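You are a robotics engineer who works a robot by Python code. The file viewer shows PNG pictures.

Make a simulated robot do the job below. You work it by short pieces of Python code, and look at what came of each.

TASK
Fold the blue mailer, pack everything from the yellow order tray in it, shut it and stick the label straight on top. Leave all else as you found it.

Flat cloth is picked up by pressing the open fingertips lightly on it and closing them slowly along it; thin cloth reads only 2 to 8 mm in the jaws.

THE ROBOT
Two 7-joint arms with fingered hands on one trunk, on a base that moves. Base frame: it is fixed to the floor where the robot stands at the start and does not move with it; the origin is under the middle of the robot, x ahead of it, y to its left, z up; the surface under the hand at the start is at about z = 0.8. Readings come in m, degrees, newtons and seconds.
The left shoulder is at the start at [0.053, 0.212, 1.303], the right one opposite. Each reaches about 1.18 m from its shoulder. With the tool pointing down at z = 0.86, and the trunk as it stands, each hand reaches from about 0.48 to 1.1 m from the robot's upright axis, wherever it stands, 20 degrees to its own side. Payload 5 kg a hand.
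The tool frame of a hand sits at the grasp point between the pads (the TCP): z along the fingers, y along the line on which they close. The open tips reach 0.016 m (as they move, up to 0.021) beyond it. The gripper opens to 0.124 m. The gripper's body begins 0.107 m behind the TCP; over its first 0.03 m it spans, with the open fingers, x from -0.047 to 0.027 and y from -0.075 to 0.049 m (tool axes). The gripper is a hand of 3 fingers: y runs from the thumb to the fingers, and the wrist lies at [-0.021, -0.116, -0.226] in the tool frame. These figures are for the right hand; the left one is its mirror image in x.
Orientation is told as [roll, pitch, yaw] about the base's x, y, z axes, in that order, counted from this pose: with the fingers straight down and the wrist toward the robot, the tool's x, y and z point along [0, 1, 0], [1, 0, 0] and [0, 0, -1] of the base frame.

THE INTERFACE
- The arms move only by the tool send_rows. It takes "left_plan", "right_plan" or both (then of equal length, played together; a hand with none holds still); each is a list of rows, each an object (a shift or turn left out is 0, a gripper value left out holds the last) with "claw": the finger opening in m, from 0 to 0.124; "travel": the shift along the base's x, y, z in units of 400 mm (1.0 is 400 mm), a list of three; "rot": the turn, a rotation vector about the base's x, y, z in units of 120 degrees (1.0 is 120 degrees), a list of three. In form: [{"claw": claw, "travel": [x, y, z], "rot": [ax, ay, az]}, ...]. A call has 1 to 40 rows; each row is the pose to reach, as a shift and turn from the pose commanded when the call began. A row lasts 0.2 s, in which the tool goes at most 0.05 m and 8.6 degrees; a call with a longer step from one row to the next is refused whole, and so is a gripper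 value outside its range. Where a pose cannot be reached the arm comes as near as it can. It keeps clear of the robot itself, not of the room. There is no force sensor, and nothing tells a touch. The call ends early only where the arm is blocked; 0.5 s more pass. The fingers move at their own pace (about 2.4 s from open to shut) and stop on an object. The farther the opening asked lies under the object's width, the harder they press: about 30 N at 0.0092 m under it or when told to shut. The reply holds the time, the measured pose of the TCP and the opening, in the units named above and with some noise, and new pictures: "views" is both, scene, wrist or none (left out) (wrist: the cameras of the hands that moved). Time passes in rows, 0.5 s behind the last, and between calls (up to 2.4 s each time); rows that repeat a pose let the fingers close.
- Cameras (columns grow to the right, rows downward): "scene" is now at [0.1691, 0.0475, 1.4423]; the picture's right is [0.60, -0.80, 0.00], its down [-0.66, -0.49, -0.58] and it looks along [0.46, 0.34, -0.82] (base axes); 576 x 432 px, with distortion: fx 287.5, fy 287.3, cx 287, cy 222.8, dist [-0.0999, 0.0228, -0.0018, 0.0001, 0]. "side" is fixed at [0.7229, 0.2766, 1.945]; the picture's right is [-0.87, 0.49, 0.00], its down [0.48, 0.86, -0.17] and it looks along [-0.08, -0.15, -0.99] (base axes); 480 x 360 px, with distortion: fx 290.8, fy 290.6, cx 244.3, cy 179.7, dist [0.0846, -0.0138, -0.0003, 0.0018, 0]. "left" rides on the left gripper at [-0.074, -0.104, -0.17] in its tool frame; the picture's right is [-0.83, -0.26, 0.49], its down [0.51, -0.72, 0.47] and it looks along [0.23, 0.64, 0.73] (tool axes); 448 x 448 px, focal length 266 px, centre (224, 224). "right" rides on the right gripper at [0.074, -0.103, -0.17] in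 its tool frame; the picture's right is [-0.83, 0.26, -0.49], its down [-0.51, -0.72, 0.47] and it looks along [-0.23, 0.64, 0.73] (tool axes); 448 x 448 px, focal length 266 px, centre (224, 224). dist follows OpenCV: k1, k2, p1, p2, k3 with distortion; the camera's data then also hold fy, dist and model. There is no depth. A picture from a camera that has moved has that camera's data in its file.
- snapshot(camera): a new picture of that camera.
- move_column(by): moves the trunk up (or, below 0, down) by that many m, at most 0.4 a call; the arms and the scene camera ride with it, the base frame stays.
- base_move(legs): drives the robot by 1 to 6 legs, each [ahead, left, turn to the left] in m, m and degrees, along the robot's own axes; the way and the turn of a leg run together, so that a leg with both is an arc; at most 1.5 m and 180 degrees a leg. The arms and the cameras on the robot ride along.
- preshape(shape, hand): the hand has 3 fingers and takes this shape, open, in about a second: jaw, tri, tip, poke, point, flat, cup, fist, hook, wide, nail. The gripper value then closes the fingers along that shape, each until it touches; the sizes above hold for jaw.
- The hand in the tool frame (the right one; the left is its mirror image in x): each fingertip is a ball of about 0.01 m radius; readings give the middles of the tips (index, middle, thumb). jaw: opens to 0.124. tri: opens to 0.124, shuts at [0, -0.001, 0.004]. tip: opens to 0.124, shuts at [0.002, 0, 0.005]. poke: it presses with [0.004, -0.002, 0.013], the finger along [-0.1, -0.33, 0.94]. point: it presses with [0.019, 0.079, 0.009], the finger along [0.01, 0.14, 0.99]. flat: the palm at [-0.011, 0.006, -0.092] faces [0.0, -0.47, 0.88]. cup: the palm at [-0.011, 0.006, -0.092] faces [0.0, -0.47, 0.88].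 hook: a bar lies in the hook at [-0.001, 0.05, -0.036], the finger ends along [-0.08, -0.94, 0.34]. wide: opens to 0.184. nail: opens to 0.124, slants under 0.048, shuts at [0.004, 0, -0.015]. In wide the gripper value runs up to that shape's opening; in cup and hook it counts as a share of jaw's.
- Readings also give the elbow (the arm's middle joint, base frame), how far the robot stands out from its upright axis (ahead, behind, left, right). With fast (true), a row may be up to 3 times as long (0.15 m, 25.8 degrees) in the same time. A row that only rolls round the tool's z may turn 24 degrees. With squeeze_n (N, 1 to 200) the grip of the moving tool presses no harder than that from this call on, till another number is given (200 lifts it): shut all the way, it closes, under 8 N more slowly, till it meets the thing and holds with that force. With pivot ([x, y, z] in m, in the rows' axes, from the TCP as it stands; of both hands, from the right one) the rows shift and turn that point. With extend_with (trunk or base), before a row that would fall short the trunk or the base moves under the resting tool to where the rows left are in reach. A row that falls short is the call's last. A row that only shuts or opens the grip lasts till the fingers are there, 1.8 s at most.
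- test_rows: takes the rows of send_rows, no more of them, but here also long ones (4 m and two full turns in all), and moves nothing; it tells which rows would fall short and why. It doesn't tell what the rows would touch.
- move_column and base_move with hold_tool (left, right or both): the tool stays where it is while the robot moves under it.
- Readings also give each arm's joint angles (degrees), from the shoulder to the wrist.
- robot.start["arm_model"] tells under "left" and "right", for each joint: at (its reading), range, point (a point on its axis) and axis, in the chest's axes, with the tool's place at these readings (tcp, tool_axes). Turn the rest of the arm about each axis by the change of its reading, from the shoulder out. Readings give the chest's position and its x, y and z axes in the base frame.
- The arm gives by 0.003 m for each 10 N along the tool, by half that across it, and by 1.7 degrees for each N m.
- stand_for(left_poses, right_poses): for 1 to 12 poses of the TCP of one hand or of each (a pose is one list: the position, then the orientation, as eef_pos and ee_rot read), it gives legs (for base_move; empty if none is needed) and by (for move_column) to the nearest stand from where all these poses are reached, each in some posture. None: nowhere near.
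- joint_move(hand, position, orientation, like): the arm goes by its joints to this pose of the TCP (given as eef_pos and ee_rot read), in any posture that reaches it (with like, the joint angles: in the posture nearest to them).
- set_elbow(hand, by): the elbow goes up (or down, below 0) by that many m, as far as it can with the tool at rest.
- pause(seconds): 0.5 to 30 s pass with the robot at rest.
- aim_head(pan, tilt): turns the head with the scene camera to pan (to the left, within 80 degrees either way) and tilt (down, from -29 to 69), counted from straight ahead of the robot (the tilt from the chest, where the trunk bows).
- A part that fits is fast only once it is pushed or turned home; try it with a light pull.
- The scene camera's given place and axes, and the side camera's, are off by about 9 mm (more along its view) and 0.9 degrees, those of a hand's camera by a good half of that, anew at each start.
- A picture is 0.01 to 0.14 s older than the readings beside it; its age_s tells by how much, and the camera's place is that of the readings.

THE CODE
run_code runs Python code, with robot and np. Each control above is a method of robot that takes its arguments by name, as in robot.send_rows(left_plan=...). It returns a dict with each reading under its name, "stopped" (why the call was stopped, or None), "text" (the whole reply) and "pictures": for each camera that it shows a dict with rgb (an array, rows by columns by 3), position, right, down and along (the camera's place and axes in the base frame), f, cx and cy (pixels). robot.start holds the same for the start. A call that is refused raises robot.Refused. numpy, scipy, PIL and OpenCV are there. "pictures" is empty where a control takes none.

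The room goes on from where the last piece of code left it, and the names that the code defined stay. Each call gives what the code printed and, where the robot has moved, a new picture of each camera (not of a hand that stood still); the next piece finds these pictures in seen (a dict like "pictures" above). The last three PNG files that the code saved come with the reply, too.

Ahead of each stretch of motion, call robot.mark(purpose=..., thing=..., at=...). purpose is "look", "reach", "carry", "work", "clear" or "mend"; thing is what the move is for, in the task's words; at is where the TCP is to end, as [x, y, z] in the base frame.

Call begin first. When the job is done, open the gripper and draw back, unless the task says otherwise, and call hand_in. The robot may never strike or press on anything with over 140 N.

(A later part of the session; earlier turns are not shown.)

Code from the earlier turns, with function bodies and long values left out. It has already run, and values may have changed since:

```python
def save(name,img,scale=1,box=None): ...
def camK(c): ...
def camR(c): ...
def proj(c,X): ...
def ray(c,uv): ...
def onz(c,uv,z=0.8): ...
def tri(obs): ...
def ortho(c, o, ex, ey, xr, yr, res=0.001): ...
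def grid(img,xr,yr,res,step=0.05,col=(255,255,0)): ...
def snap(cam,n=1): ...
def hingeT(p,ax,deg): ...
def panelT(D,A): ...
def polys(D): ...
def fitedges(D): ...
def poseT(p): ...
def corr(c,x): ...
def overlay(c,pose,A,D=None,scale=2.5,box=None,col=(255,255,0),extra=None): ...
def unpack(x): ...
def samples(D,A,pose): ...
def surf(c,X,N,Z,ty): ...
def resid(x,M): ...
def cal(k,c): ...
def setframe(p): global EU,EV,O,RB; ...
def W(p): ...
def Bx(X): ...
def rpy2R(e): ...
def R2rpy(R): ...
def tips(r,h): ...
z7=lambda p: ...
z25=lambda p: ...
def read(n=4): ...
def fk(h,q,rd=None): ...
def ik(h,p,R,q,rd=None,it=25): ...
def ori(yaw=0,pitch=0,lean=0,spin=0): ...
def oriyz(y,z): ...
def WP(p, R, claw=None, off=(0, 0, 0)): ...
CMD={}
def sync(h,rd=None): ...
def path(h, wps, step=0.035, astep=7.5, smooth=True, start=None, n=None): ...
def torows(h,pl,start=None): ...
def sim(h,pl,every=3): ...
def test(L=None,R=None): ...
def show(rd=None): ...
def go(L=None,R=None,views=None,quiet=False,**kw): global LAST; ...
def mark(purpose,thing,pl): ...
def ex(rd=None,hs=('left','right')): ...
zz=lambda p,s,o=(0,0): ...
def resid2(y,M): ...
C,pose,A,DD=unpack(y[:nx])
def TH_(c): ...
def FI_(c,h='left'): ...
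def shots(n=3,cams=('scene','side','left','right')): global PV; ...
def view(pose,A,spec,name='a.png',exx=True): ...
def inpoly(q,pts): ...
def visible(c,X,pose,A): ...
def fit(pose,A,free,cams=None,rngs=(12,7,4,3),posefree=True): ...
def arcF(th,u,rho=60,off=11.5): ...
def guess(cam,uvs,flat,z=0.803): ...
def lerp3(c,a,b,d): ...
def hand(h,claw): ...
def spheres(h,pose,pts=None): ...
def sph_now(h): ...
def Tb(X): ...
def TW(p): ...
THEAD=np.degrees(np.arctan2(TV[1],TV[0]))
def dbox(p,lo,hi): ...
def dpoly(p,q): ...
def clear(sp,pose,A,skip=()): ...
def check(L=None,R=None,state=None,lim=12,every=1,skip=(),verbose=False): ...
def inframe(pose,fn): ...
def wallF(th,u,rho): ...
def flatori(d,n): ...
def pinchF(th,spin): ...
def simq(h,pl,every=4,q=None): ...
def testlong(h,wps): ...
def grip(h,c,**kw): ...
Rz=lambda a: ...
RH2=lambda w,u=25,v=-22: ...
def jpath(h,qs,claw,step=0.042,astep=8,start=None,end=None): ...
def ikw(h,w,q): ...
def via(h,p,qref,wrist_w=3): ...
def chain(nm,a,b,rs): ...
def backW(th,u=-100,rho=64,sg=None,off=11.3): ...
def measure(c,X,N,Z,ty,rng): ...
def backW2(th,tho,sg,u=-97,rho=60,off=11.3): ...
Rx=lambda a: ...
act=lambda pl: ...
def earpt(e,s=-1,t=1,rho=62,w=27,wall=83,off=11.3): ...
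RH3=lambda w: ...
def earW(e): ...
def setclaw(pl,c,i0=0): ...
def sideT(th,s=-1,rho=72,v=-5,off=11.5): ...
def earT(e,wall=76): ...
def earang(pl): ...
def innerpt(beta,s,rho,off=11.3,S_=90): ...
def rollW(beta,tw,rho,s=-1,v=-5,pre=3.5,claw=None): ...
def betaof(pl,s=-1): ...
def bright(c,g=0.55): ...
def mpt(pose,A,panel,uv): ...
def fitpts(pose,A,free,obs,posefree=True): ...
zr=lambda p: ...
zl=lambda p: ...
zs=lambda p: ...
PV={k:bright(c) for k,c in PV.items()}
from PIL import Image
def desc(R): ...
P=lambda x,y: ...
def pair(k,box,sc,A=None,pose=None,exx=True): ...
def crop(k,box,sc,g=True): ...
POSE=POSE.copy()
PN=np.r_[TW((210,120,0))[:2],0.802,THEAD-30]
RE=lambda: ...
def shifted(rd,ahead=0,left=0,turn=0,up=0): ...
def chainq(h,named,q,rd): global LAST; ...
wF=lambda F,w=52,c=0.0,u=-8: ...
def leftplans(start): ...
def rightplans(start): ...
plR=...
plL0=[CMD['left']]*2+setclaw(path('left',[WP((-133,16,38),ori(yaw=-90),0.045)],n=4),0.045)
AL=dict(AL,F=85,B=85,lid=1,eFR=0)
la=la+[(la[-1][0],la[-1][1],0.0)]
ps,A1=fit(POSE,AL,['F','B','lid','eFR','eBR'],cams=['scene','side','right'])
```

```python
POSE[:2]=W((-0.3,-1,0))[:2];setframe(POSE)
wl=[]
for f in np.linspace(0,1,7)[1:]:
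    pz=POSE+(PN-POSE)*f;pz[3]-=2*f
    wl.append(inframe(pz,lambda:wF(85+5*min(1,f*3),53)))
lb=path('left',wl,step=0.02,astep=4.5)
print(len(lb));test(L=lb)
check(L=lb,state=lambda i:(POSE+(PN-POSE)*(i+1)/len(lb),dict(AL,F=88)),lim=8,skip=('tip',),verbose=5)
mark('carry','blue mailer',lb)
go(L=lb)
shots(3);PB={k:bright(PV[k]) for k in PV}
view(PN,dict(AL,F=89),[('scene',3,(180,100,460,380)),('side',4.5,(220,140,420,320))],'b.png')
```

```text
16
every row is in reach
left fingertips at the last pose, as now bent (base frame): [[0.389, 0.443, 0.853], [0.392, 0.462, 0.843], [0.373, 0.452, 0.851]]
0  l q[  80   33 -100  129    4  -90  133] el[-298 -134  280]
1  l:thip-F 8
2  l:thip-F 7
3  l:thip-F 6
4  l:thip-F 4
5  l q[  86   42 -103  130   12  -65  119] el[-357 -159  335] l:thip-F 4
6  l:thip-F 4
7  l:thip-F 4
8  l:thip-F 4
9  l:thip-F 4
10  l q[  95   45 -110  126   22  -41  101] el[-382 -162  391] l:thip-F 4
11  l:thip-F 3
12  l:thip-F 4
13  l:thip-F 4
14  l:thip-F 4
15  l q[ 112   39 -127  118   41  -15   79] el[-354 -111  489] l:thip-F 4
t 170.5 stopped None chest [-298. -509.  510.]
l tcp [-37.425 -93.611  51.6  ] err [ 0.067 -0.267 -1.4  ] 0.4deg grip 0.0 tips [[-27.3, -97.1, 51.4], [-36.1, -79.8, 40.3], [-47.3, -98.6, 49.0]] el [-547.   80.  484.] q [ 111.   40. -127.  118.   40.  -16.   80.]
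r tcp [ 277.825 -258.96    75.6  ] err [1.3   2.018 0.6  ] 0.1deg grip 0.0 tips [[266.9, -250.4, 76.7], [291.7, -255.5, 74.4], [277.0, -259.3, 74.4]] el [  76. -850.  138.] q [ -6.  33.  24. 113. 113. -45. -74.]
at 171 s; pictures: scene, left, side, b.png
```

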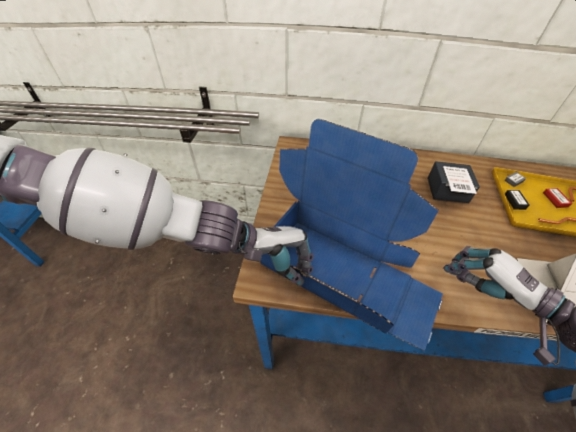

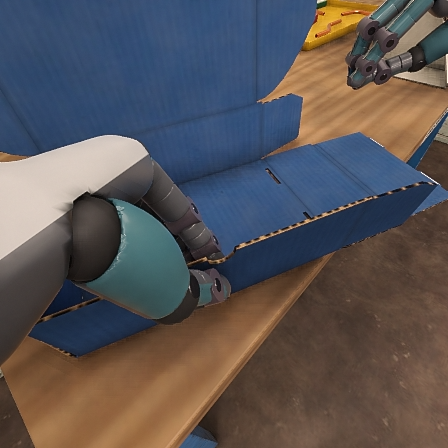

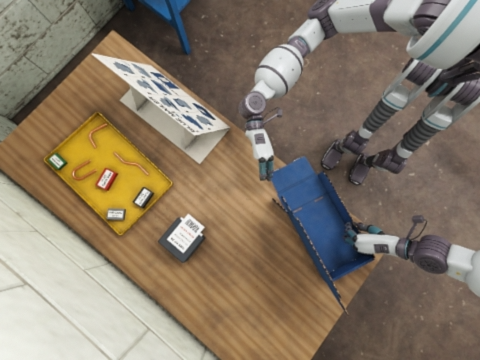

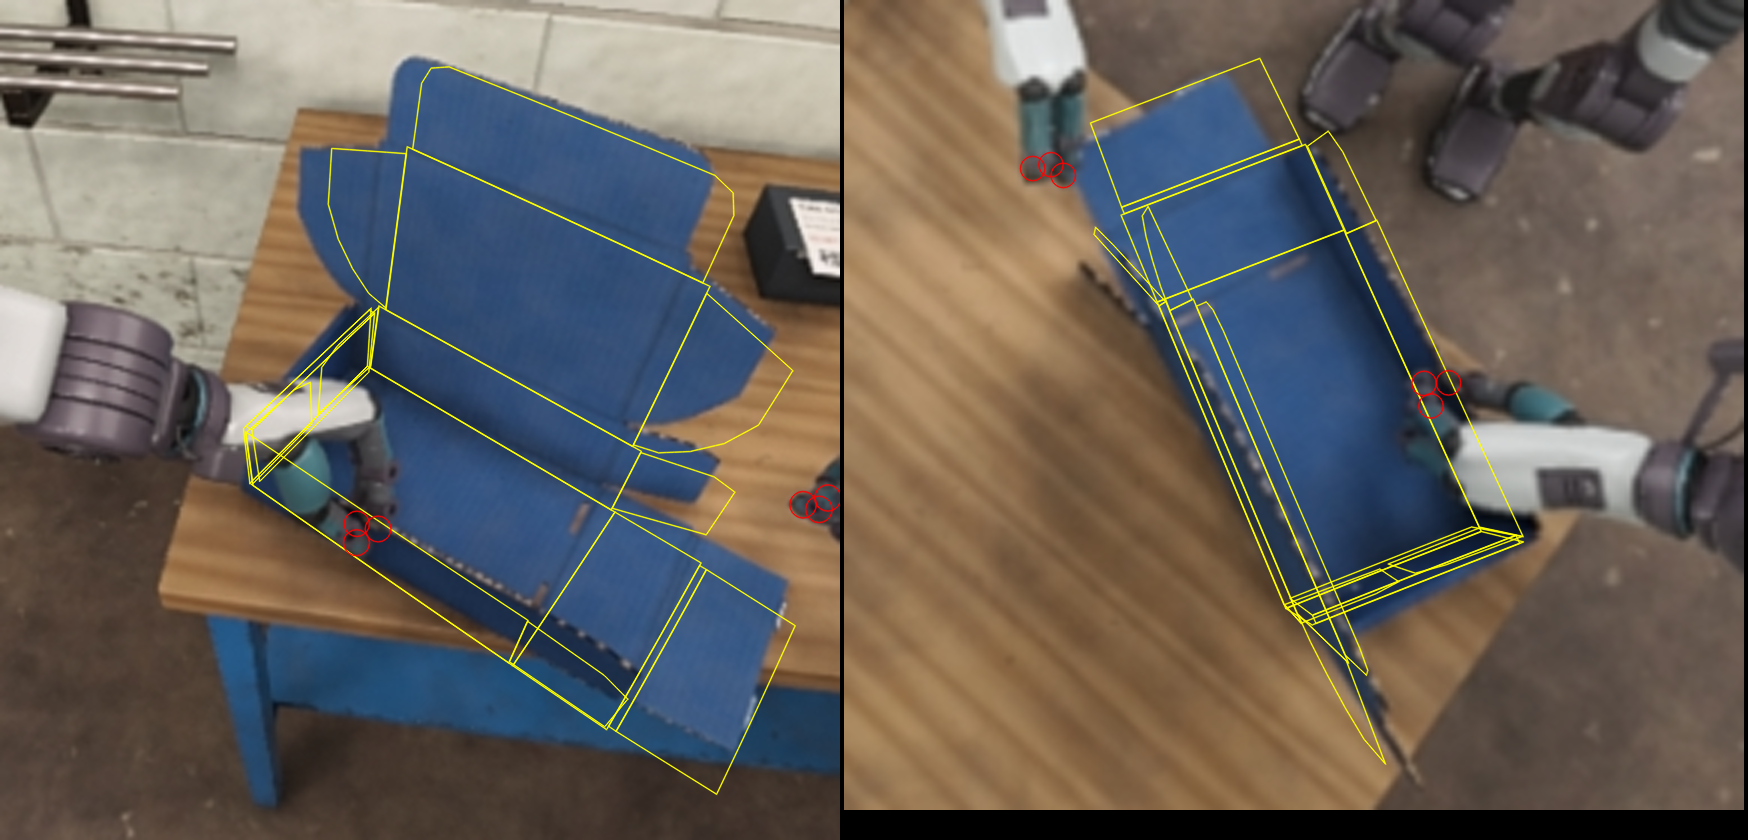

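```python
setframe(PN)
g=PN.copy();g[3]+=5;g[:2]=W((-8,1,0))[:2]
ps,A1=fit(g,dict(AL,F=86),['F','B','lid','eFR','eBR'],rngs=(14,9,5,3,3))
view(ps,A1,[('scene',3,(180,100,460,380)),('side',4.5,(220,140,420,320))],'b.png')
view(ps,A1,[('left',1.9,(0,0,448,448)),('right',1.9,(0,0,448,448))],'a.png')
print(Tb(ps[:3]),ps[3]-THEAD)
```

```text
[215, 73, 97, 208] rms 0.67 centre [-10.452   3.89    1.5  ] heading -2.2 {'F': 86.7, 'eFL': 90.0, 'B': 84.6, 'lid': 0.2, 'eBL': 90.0, 'eBR': -18.5, 'eFR': -1.6, 'SL': 90.0, 'rL': 90.0, 'iL': 90.0}
[202.893 128.595   1.5  ] -24.234186003478868
at 171 s; pictures: b.png, a.png
```

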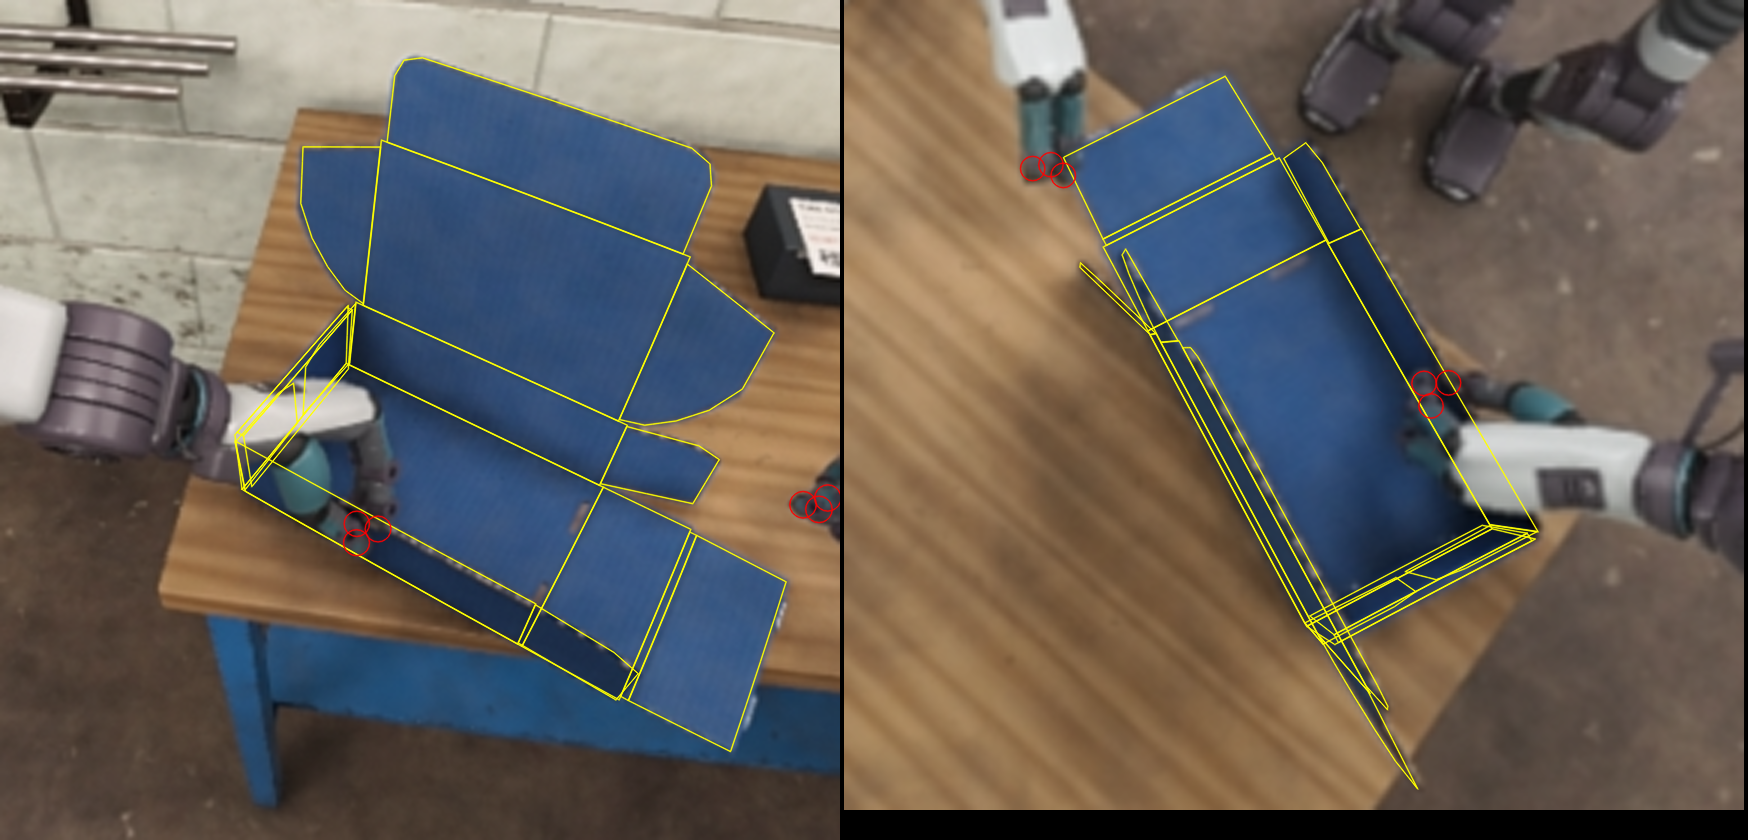

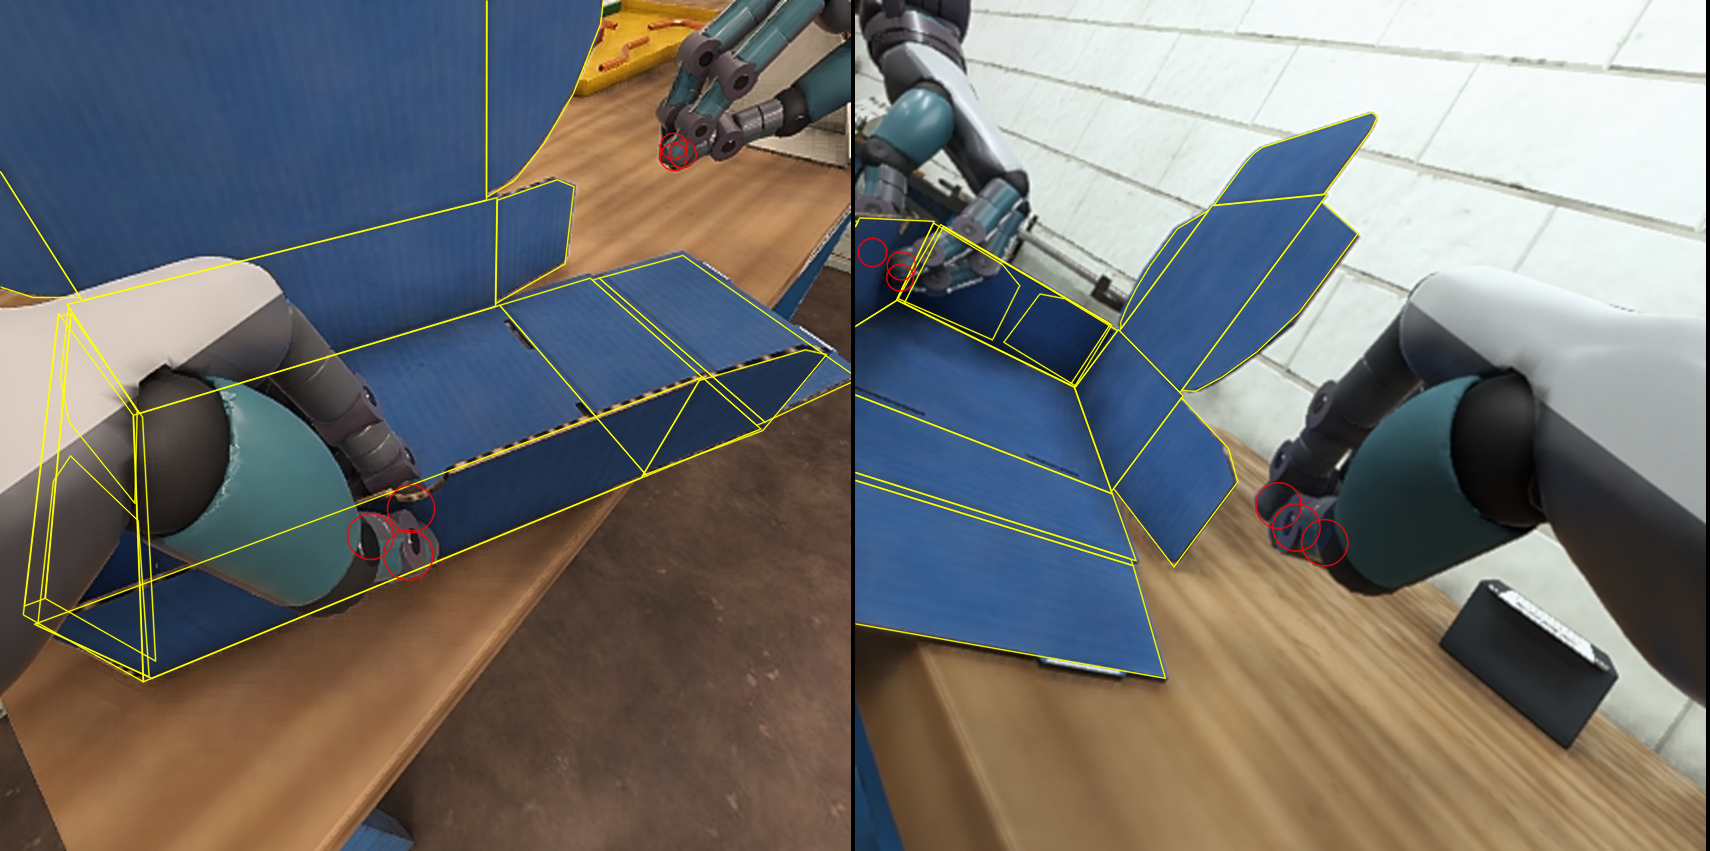

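```python
POSE=ps.copy();setframe(POSE);AN=dict(A1,F=90)
def earsim(pl,ear,A,h='right',e0=None):
    out=[];A=dict(A);q=polys(DD)[ear]
    for p,R,c in pl:
        n,X,rr=spheres(h,(p,R,c));X=X[:-4];rr=rr[:-4]
        def dist(e):
            Mi=np.linalg.inv(poseT(POSE)@panelT(DD,dict(A,**{ear:e}))[ear]);d=dpoly(X@Mi[:3,:3].T+Mi[:3,3],q)-1.3-rr*1000;return d.min(),n[d.argmin()]
        pen=[(e,dist(e)[1]) for e in np.arange(-40,175,2.) if dist(e)[0]<0]
        out.append((int(pen[0][0]),int(pen[-1][0]),pen[-1][1]) if pen else None)
    return out
R_=ori(yaw=74,pitch=45)
E=lambda e,t:WP(earpt(e,1,t,58,42,85 if t>0 else 90,20),R_,0.0)
pa=path('right',[WP((225,160,48),R_,0.0),WP((196,152,42),R_,0.0)]+[E(e,1) for e in(-5,25,55,85,115,146)],step=0.026)
pb=path('right',[E(118,1),E(85,1),WP((205,0,42),R_,0),WP((243,-70,42),R_,0),WP((228,-120,42),R_,0)]+[E(e,-1) for e in(-5,25,55,85,115,146)],start=pa[-1],step=0.03)
print(earsim(pa,'eBR',AN));print(earsim(pb,'eBR',AN));print(earsim(pb,'eFR',AN))
pL=Bx(CMD['left'][0]);print(pL)
plL=path('left',[WP(pL+(0,0,-7),CMD['left'][1],0.0),WP(pL+(0,3,-9.5),CMD['left'][1],0.0)],n=3)
test(L=plL,R=pa+pb)
check(L=plL,R=pa+pb,state=(POSE,dict(AN,eBR=200,eFR=200)),lim=12,skip=('thip','thtip','ixtip','mdtip'))
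```

```text
[None, None, None, None, (-40, -38, 'ixdip'), (-40, -12, 'thip'), (-40, 10, 'ixdip'), (-20, 36, 'ixdip'), (6, 62, 'ixdip'), (36, 84, 'ixdip'), (48, 104, 'ixdip'), (52, 132, 'mddip'), (46, 158, 'mddip')]
[(50, 128, 'mddip'), (44, 98, 'ixdip'), (38, 76, 'ixdip'), (42, 54, 'mddip'), None, None, None, None, None, None, None, None, None, None, None, None]
[None, None, None, None, None, None, None, None, (-30, -4, 'mddip'), (-40, 2, 'mddip'), (-36, 22, 'mddip'), (-2, 48, 'mddip'), (16, 70, 'mddip'), (18, 100, 'ixdip'), (14, 126, 'ixdip'), (4, 150, 'ixdip')]
[ -9.59  -89.424  53.   ]
every row is in reach
left fingertips at the last pose, as now bent (base frame): [[0.392, 0.443, 0.843], [0.394, 0.463, 0.833], [0.375, 0.452, 0.841]]
right fingertips at the last pose, as now bent (base frame): [[0.425, 0.359, 0.845], [0.445, 0.343, 0.843], [0.43, 0.347, 0.843]]
0  l:ixdip-F 9
1  l:ixdip-F 9
2  l:ixdip-F 12
3  l:ixdip-F 12
4  l:ixdip-F 12
5  l:ixdip-F 12
6  l:ixdip-F 12 r:ixpip-dR 5
7  l:ixdip-F 12
8  l:ixdip-F 12
9  l:ixdip-F 12
10  l:ixdip-F 12
11  l:ixdip-F 12
12  l:ixdip-F 12
13  l:ixdip-F 12
14  l:ixdip-F 12
15  l:ixdip-F 12
16  l:ixdip-F 12
17  l:ixdip-F 12
18  l:ixdip-F 12
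19  l:ixdip-F 12
20  l:ixdip-F 12
21  l:ixdip-F 12
22  l:ixdip-F 12
23  l:ixdip-F 12
24  l:ixdip-F 12
25  l:ixdip-F 12
26  l:ixdip-F 12
27  l:ixdip-F 12
28  l:ixdip-F 12
at 171 s; pictures: scene, side
```

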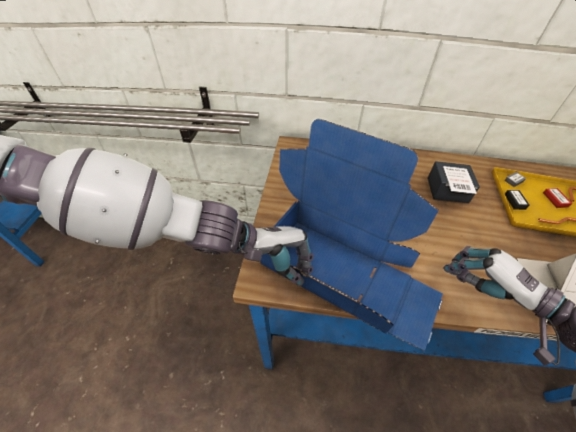

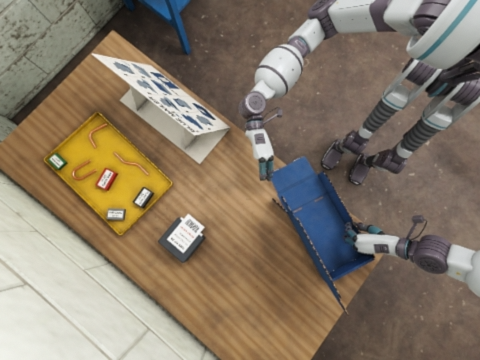

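```python
E=lambda e,t:WP(earpt(e,1,t,60 if e<40 else 58,36,85 if t>0 else 90,20),R_,0.0)
pa=path('right',[WP((225,160,45),R_,0.0),WP((198,152,36),R_,0.0)]+[E(e,1) for e in(-5,25,55,85,112,138)],step=0.026)
pa2=path('right',[E(112,1),E(82,1),WP((205,0,40),R_,0)],start=pa[-1],step=0.03)
print(earsim(pa,'eBR',AN)[-3:])
check(L=plL,R=pa+pa2,state=(POSE,dict(AN,eBR=200,eFR=200)),lim=8,skip=('thip','thtip','ixtip','mdtip'))
mark('work','rear right ear of the blue mailer',pa2)
go(L=plL,R=pa+[pa[-1]]+pa2)
shots(3);PB={k:bright(PV[k]) for k in PV}
ps,A1=fit(POSE,dict(AN,eBR=80),['F','B','lid','eFR','eBR'],rngs=(14,9,5,3,3))
view(ps,A1,[('scene',3,(180,100,460,380)),('side',4.5,(220,140,420,320))],'b.png')
view(ps,A1,[('left',1.9,(0,0,448,448)),('right',1.9,(0,0,448,448))],'a.png')
```

```text
[(46, 98, 'ixdip'), (50, 124, 'mddip'), (48, 150, 'mddip')]
t 175.0 stopped None chest [ 226. -521.  509.]
l tcp [ -8.998 -87.582  50.8  ] err [ 0.592 -1.159  7.3  ] 0.2deg grip 0.0 tips [[-1.0, -80.5, 50.7], [-19.9, -79.7, 39.7], [-8.3, -98.4, 48.3]] el [-408. -444.  484.] q [ 112.   39. -127.  117.   41.  -15.   79.]
r tcp [206.752  -1.971  42.6  ] err [ 1.752 -1.971  2.6  ] 0.3deg grip 0.0 tips [[194.3, -8.2, 43.6], [209.7, 12.1, 41.5], [206.7, -2.9, 41.4]] el [ 697. -413.  133.] q [-10.  29.  14. 121. 106. -38. -76.]
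[195, 52, 82, 131] rms 0.64 centre [ 1.419 -0.085  1.5  ] heading -2.6 {'F': 86.6, 'eFL': 90.0, 'B': 83.4, 'lid': 2.6, 'eBL': 90.0, 'eBR': 74.7, 'eFR': 0.3, 'SL': 90.0, 'rL': 90.0, 'iL': 90.0}
at 175 s; pictures: scene, right, side, b.png, a.png
```

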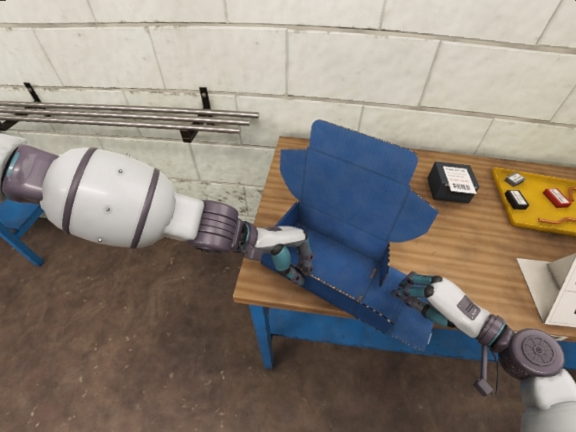

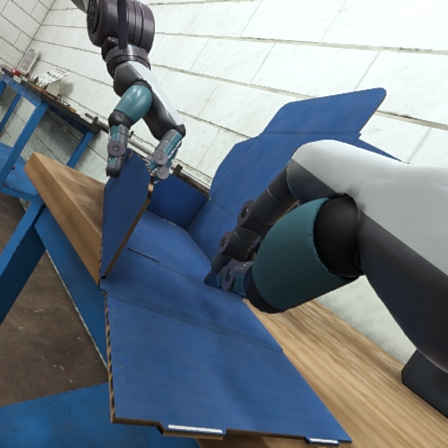

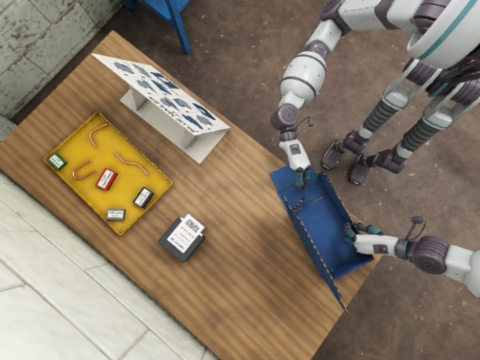

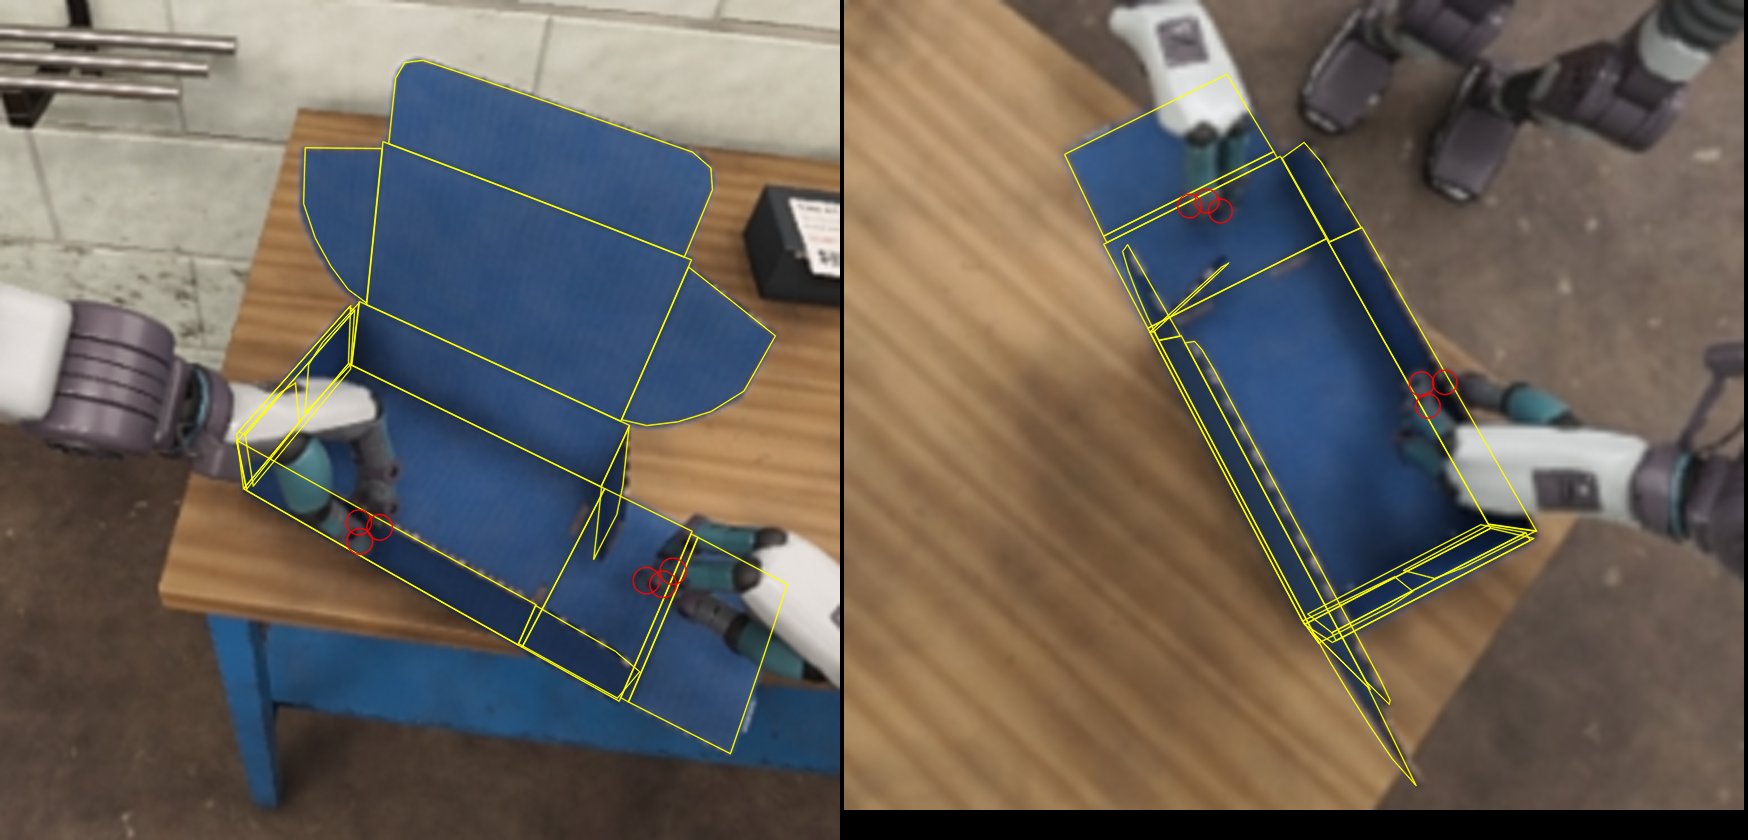

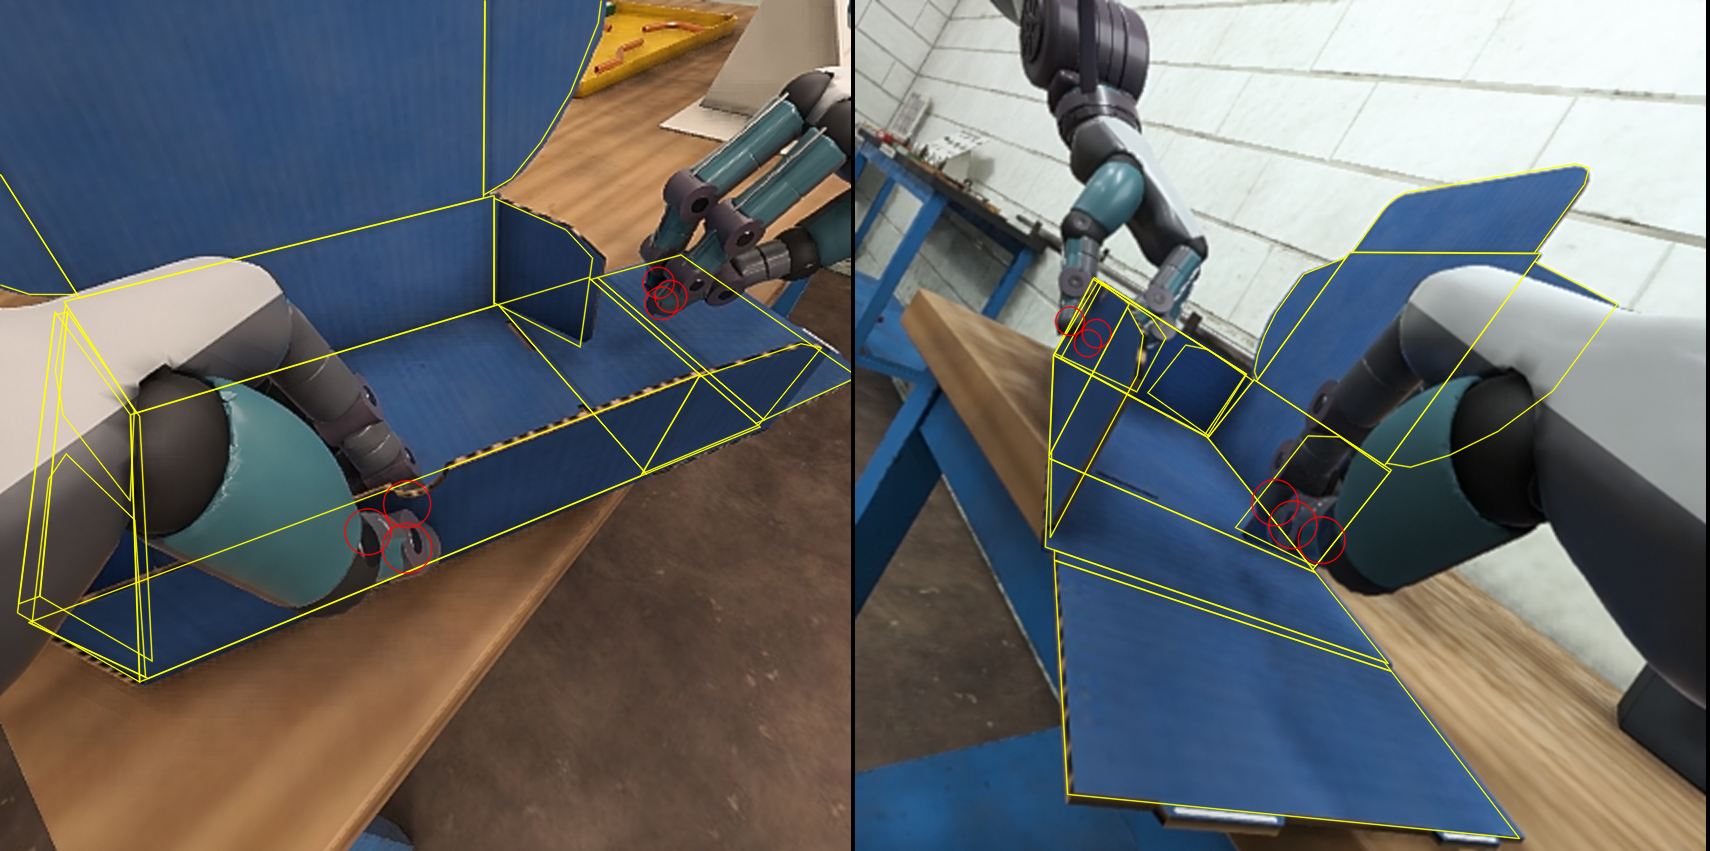

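```python
AN=dict(A1,F=87,eBR=72)
pa=path('right',[E(80,1),E(105,1),E(128,1),E(149,1)+(0.018,)],step=0.028)
pb=path('right',[E(120,1),E(88,1),WP((205,0,40),R_,0),WP((243,-70,40),R_,0),WP((228,-122,38),R_,0)]+[E(e,-1) for e in(-5,25,55,85,112,135)]+[E(152,-1)+(0.018,)],start=pa[-1],step=0.03)
pc=path('right',[E(120,-1),E(85,-1),WP((195,-55,42),R_,0)],start=pb[-1],step=0.03)
print(earsim(pa,'eBR',AN)[-2:],earsim(pb,'eFR',AN)[-3:])
pl=pa+[pa[-1]]+pb+[pb[-1]]+pc
test(R=pl)
check(R=pl,state=(POSE,dict(AN,eBR=200,eFR=200)),lim=8,skip=('thip','thtip','ixtip','mdtip'))
mark('work','right ears of the blue mailer',pl)
go(R=pl)
shots(3);PB={k:bright(PV[k]) for k in PV}
ps,A1=fit(POSE,dict(AN,eBR=82,eFR=82),['F','B','lid','eFR','eBR'],rngs=(14,9,5,3,3))
view(ps,A1,[('scene',5,(280,200,460,360)),('side',7,(260,140,380,260))],'b.png')
view(ps,A1,[('left',1.9,(0,0,448,448)),('right',1.9,(0,0,448,448))],'a.png')
```

```text
[(50, 144, 'mddip'), (46, 158, 'mddip')] [(14, 116, 'ixdip'), (10, 140, 'ixdip'), (0, 152, 'ixdip')]
every row is in reach
right fingertips at the last pose, as now bent (base frame): [[0.403, 0.257, 0.845], [0.424, 0.242, 0.843], [0.409, 0.245, 0.843]]
t 181.3 stopped None chest [ 226. -522.  510.]
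l tcp [ -9.113 -87.186  50.5  ] err [ 0.477 -0.763  7.   ] 0.3deg grip 0.0 tips [[-1.1, -80.1, 50.4], [-20.0, -79.3, 39.4], [-8.4, -98.0, 48.0]] el [-408. -446.  485.] q [ 111.   39. -127.  117.   41.  -15.   79.]
r tcp [196.923 -55.692  44.   ] err [ 1.923 -0.692  2.   ] 0.4deg grip 0.0 tips [[184.4, -61.8, 45.1], [199.9, -41.7, 42.9], [196.9, -56.6, 42.8]] el [ 701. -455.  142.] q [-16.  27.  13. 126. 104. -36. -77.]
[177, 28, 108, 62] rms 0.73 centre [2.589 0.248 1.5  ] heading -2.7 {'F': 86.9, 'eFL': 90.0, 'B': 85.0, 'lid': 1.3, 'eBL': 90.0, 'eBR': 78.1, 'eFR': 77.8, 'SL': 90.0, 'rL': 90.0, 'iL': 90.0}
at 181 s; pictures: scene, right, side, b.png, a.png
```

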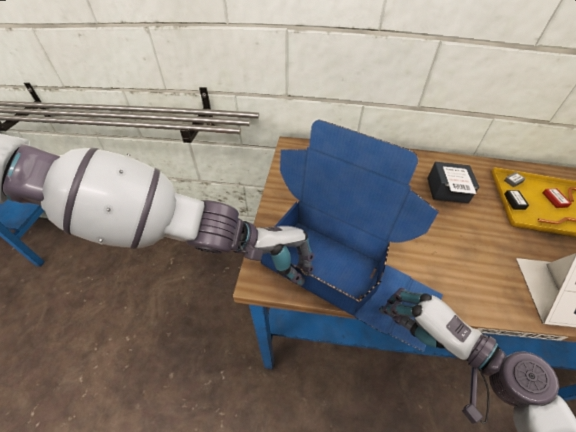

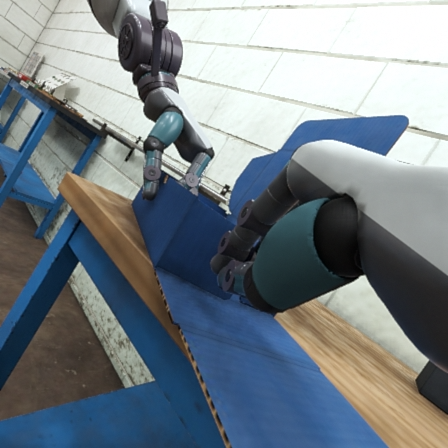

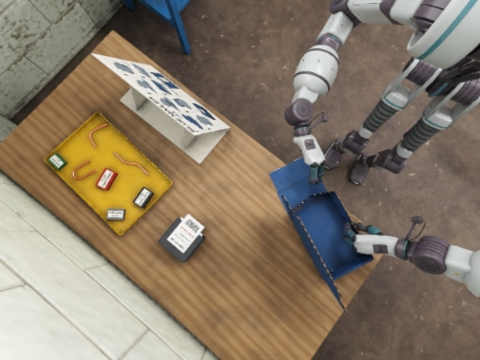

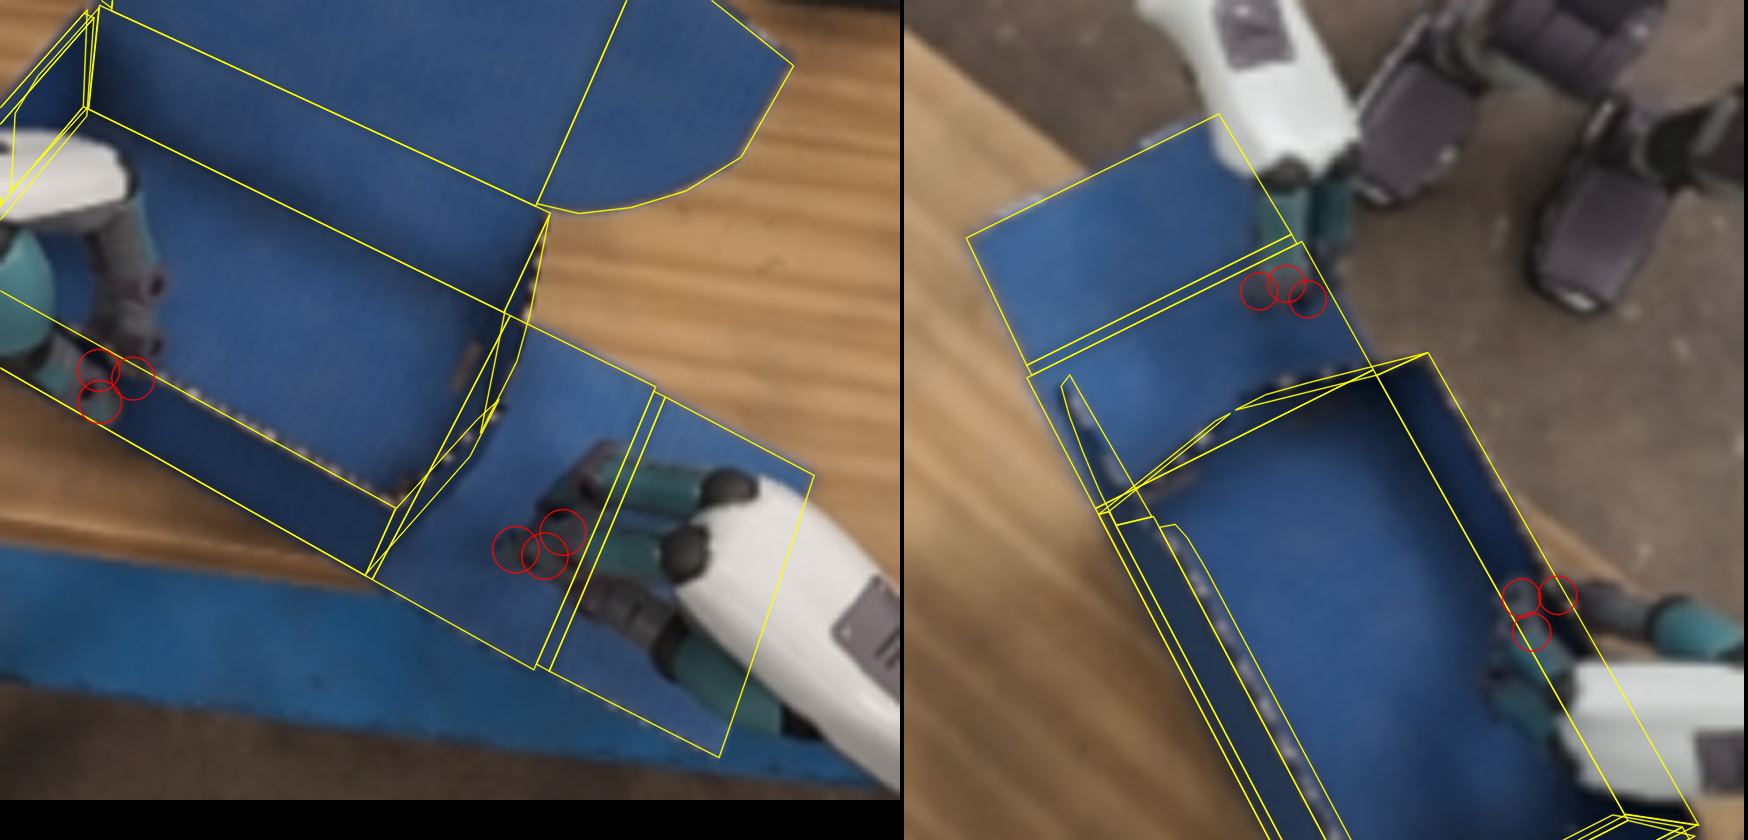

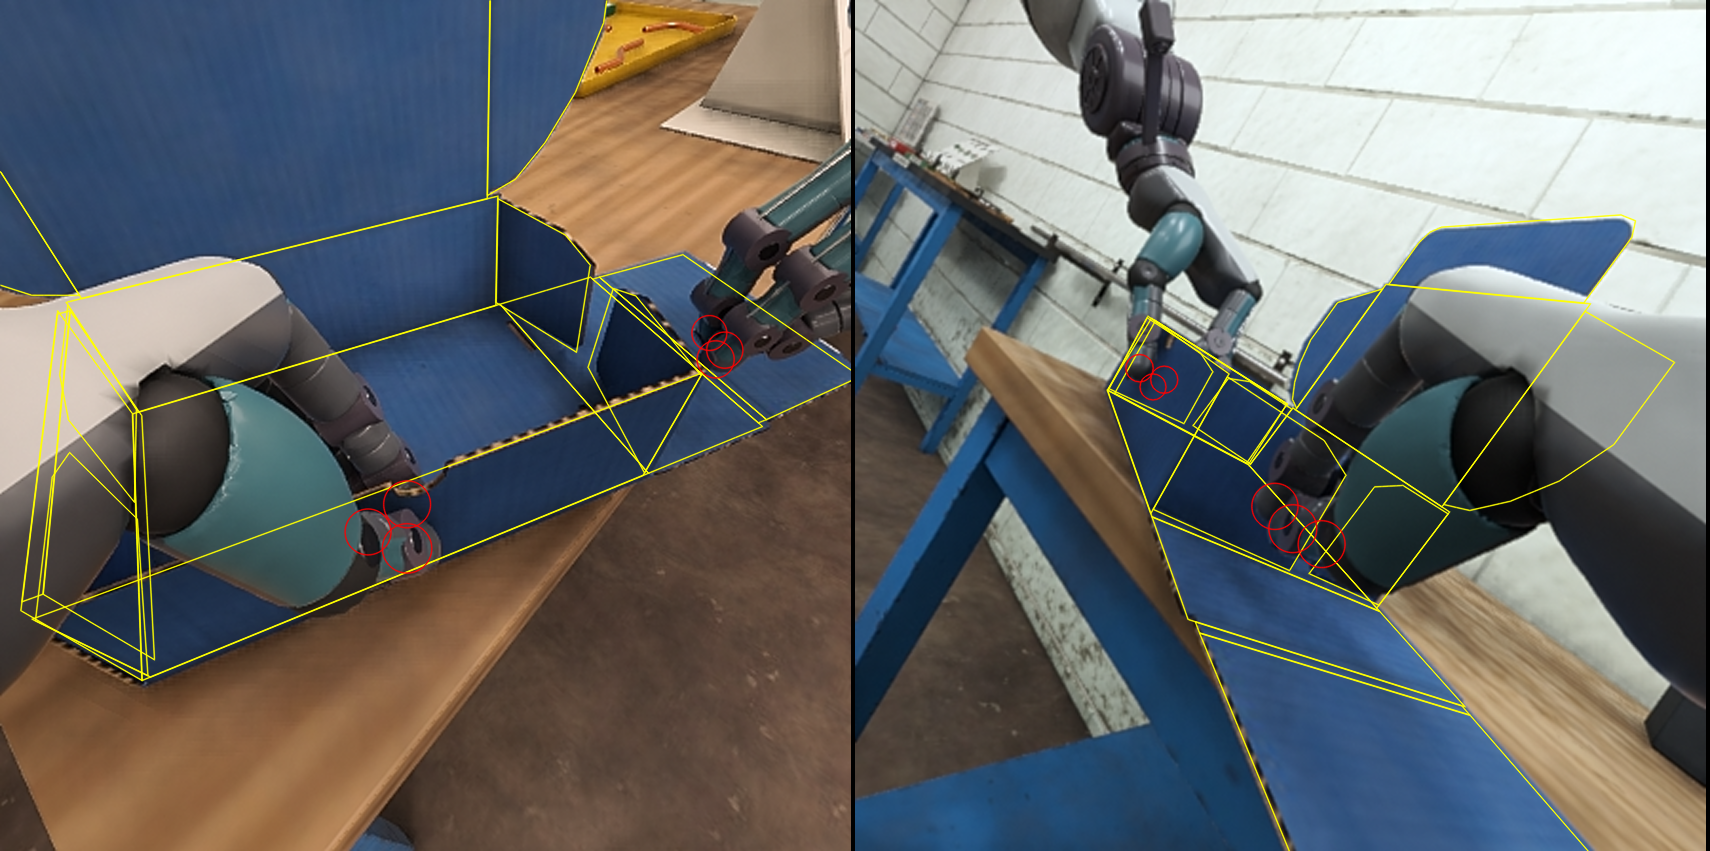

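```python
POSE[:2]=W((1.8,0,0))[:2];POSE[3]=-2.6;setframe(POSE);AN=dict(A1,eBR=77,eFR=77)
c9=0.122;T9=TH_(c9)
pc=path('right',[WP((212,-92,38),ori(yaw=77,pitch=55),0.04,TH_(0.04)),WP((232,-118,12),ori(yaw=80,pitch=70),0.085,TH_(0.085)),WP((240,-112,-22),ori(yaw=83,pitch=84),0.115,TH_(0.115)),WP((240,-66,-26),ori(yaw=86,pitch=90),c9,T9)],step=0.035)
ths=[(8,(232,-60,2)),(30,sideT(30,1,76,-50)),(50,sideT(50,1,72,-35)),(70,sideT(70,1,70,-18)),(88,sideT(88,1,66,-8))]
pd=path('right',[WP(p,ori(yaw=min(90,86+t/8),pitch=90),c9,T9) for t,p in ths],start=pc[-1],step=0.018)
def Sof(pl,s=1):
    out=[]
    for p,R,c in pl:
        x=Bx(p+R@np.array(TH_(c))*0.001);d=np.hypot(s*x[0]-DD['a'],x[2]-1.3);out.append(max(0,np.degrees(np.arctan2(x[2]-1.3,s*x[0]-DD['a'])+np.arcsin(11.5/d))))
    return out
SS=[0]*len(pc)+Sof(pd);print(len(pc),np.round(SS))
test(R=pc+pd)
check(R=pc+pd,state=lambda i:(POSE,dict(AN,SR=SS[i])),lim=10,skip=('thtip',),verbose=4)
```

```text
13 [ 0.  0.  0.  0.  0.  0.  0.  0.  0.  0.  0.  0.  0.  1.  9. 18. 29. 40. 52. 63. 75. 88.]
every row is in reach
right fingertips at the last pose, as now bent (base frame): [[0.448, 0.293, 0.948], [0.472, 0.288, 0.94], [0.457, 0.288, 0.939]]
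0  r q[-16  25  14 126 107 -38 -80] el[ 643 -584  138] l:ixtip-F -1
1  l:ixtip-F -1
2  l:ixtip-F -1
3  l:ixtip-F -1
4  r q[-17  16  17 124 120 -49 -95] el[ 581 -618  122] l:ixtip-F -1
5  l:ixtip-F -1
6  l:ixtip-F -1
7  l:ixtip-F -1
8  r q[ -16    9   20  116  134  -64 -107] el[ 530 -624  105] l:ixtip-F -1
9  l:ixtip-F -1
10  l:ixtip-F -1
11  l:ixtip-F -1
12  r q[  -4   10   20   97  148  -83 -112] el[ 522 -537   63] l:ixtip-F -1 r:thmcp-iR 5
13  l:ixtip-F -1 r:thmcp-iR -10
14  l:ixtip-F -1 r:thmcp-iR -1
15  l:ixtip-F -1 r:thip-iR 3
16  r q[  -2   12   18  103  147  -78 -106] el[ 533 -514   59] l:ixtip-F -1 r:thip-iR 8
17  l:ixtip-F -1
18  l:ixtip-F -1 r:wrist-table 1
19  l:ixtip-F -1 r:wrist-table -11
20  r q[   4   13   16  104  145  -72 -103] el[ 533 -470   49] l:ixtip-F -1 r:wrist-table -20
21  r q[   5   13   14  104  145  -71 -103] el[ 528 -458   46] l:ixtip-F -1 r:wrist-table -28
at 181 s; pictures: scene, side
```

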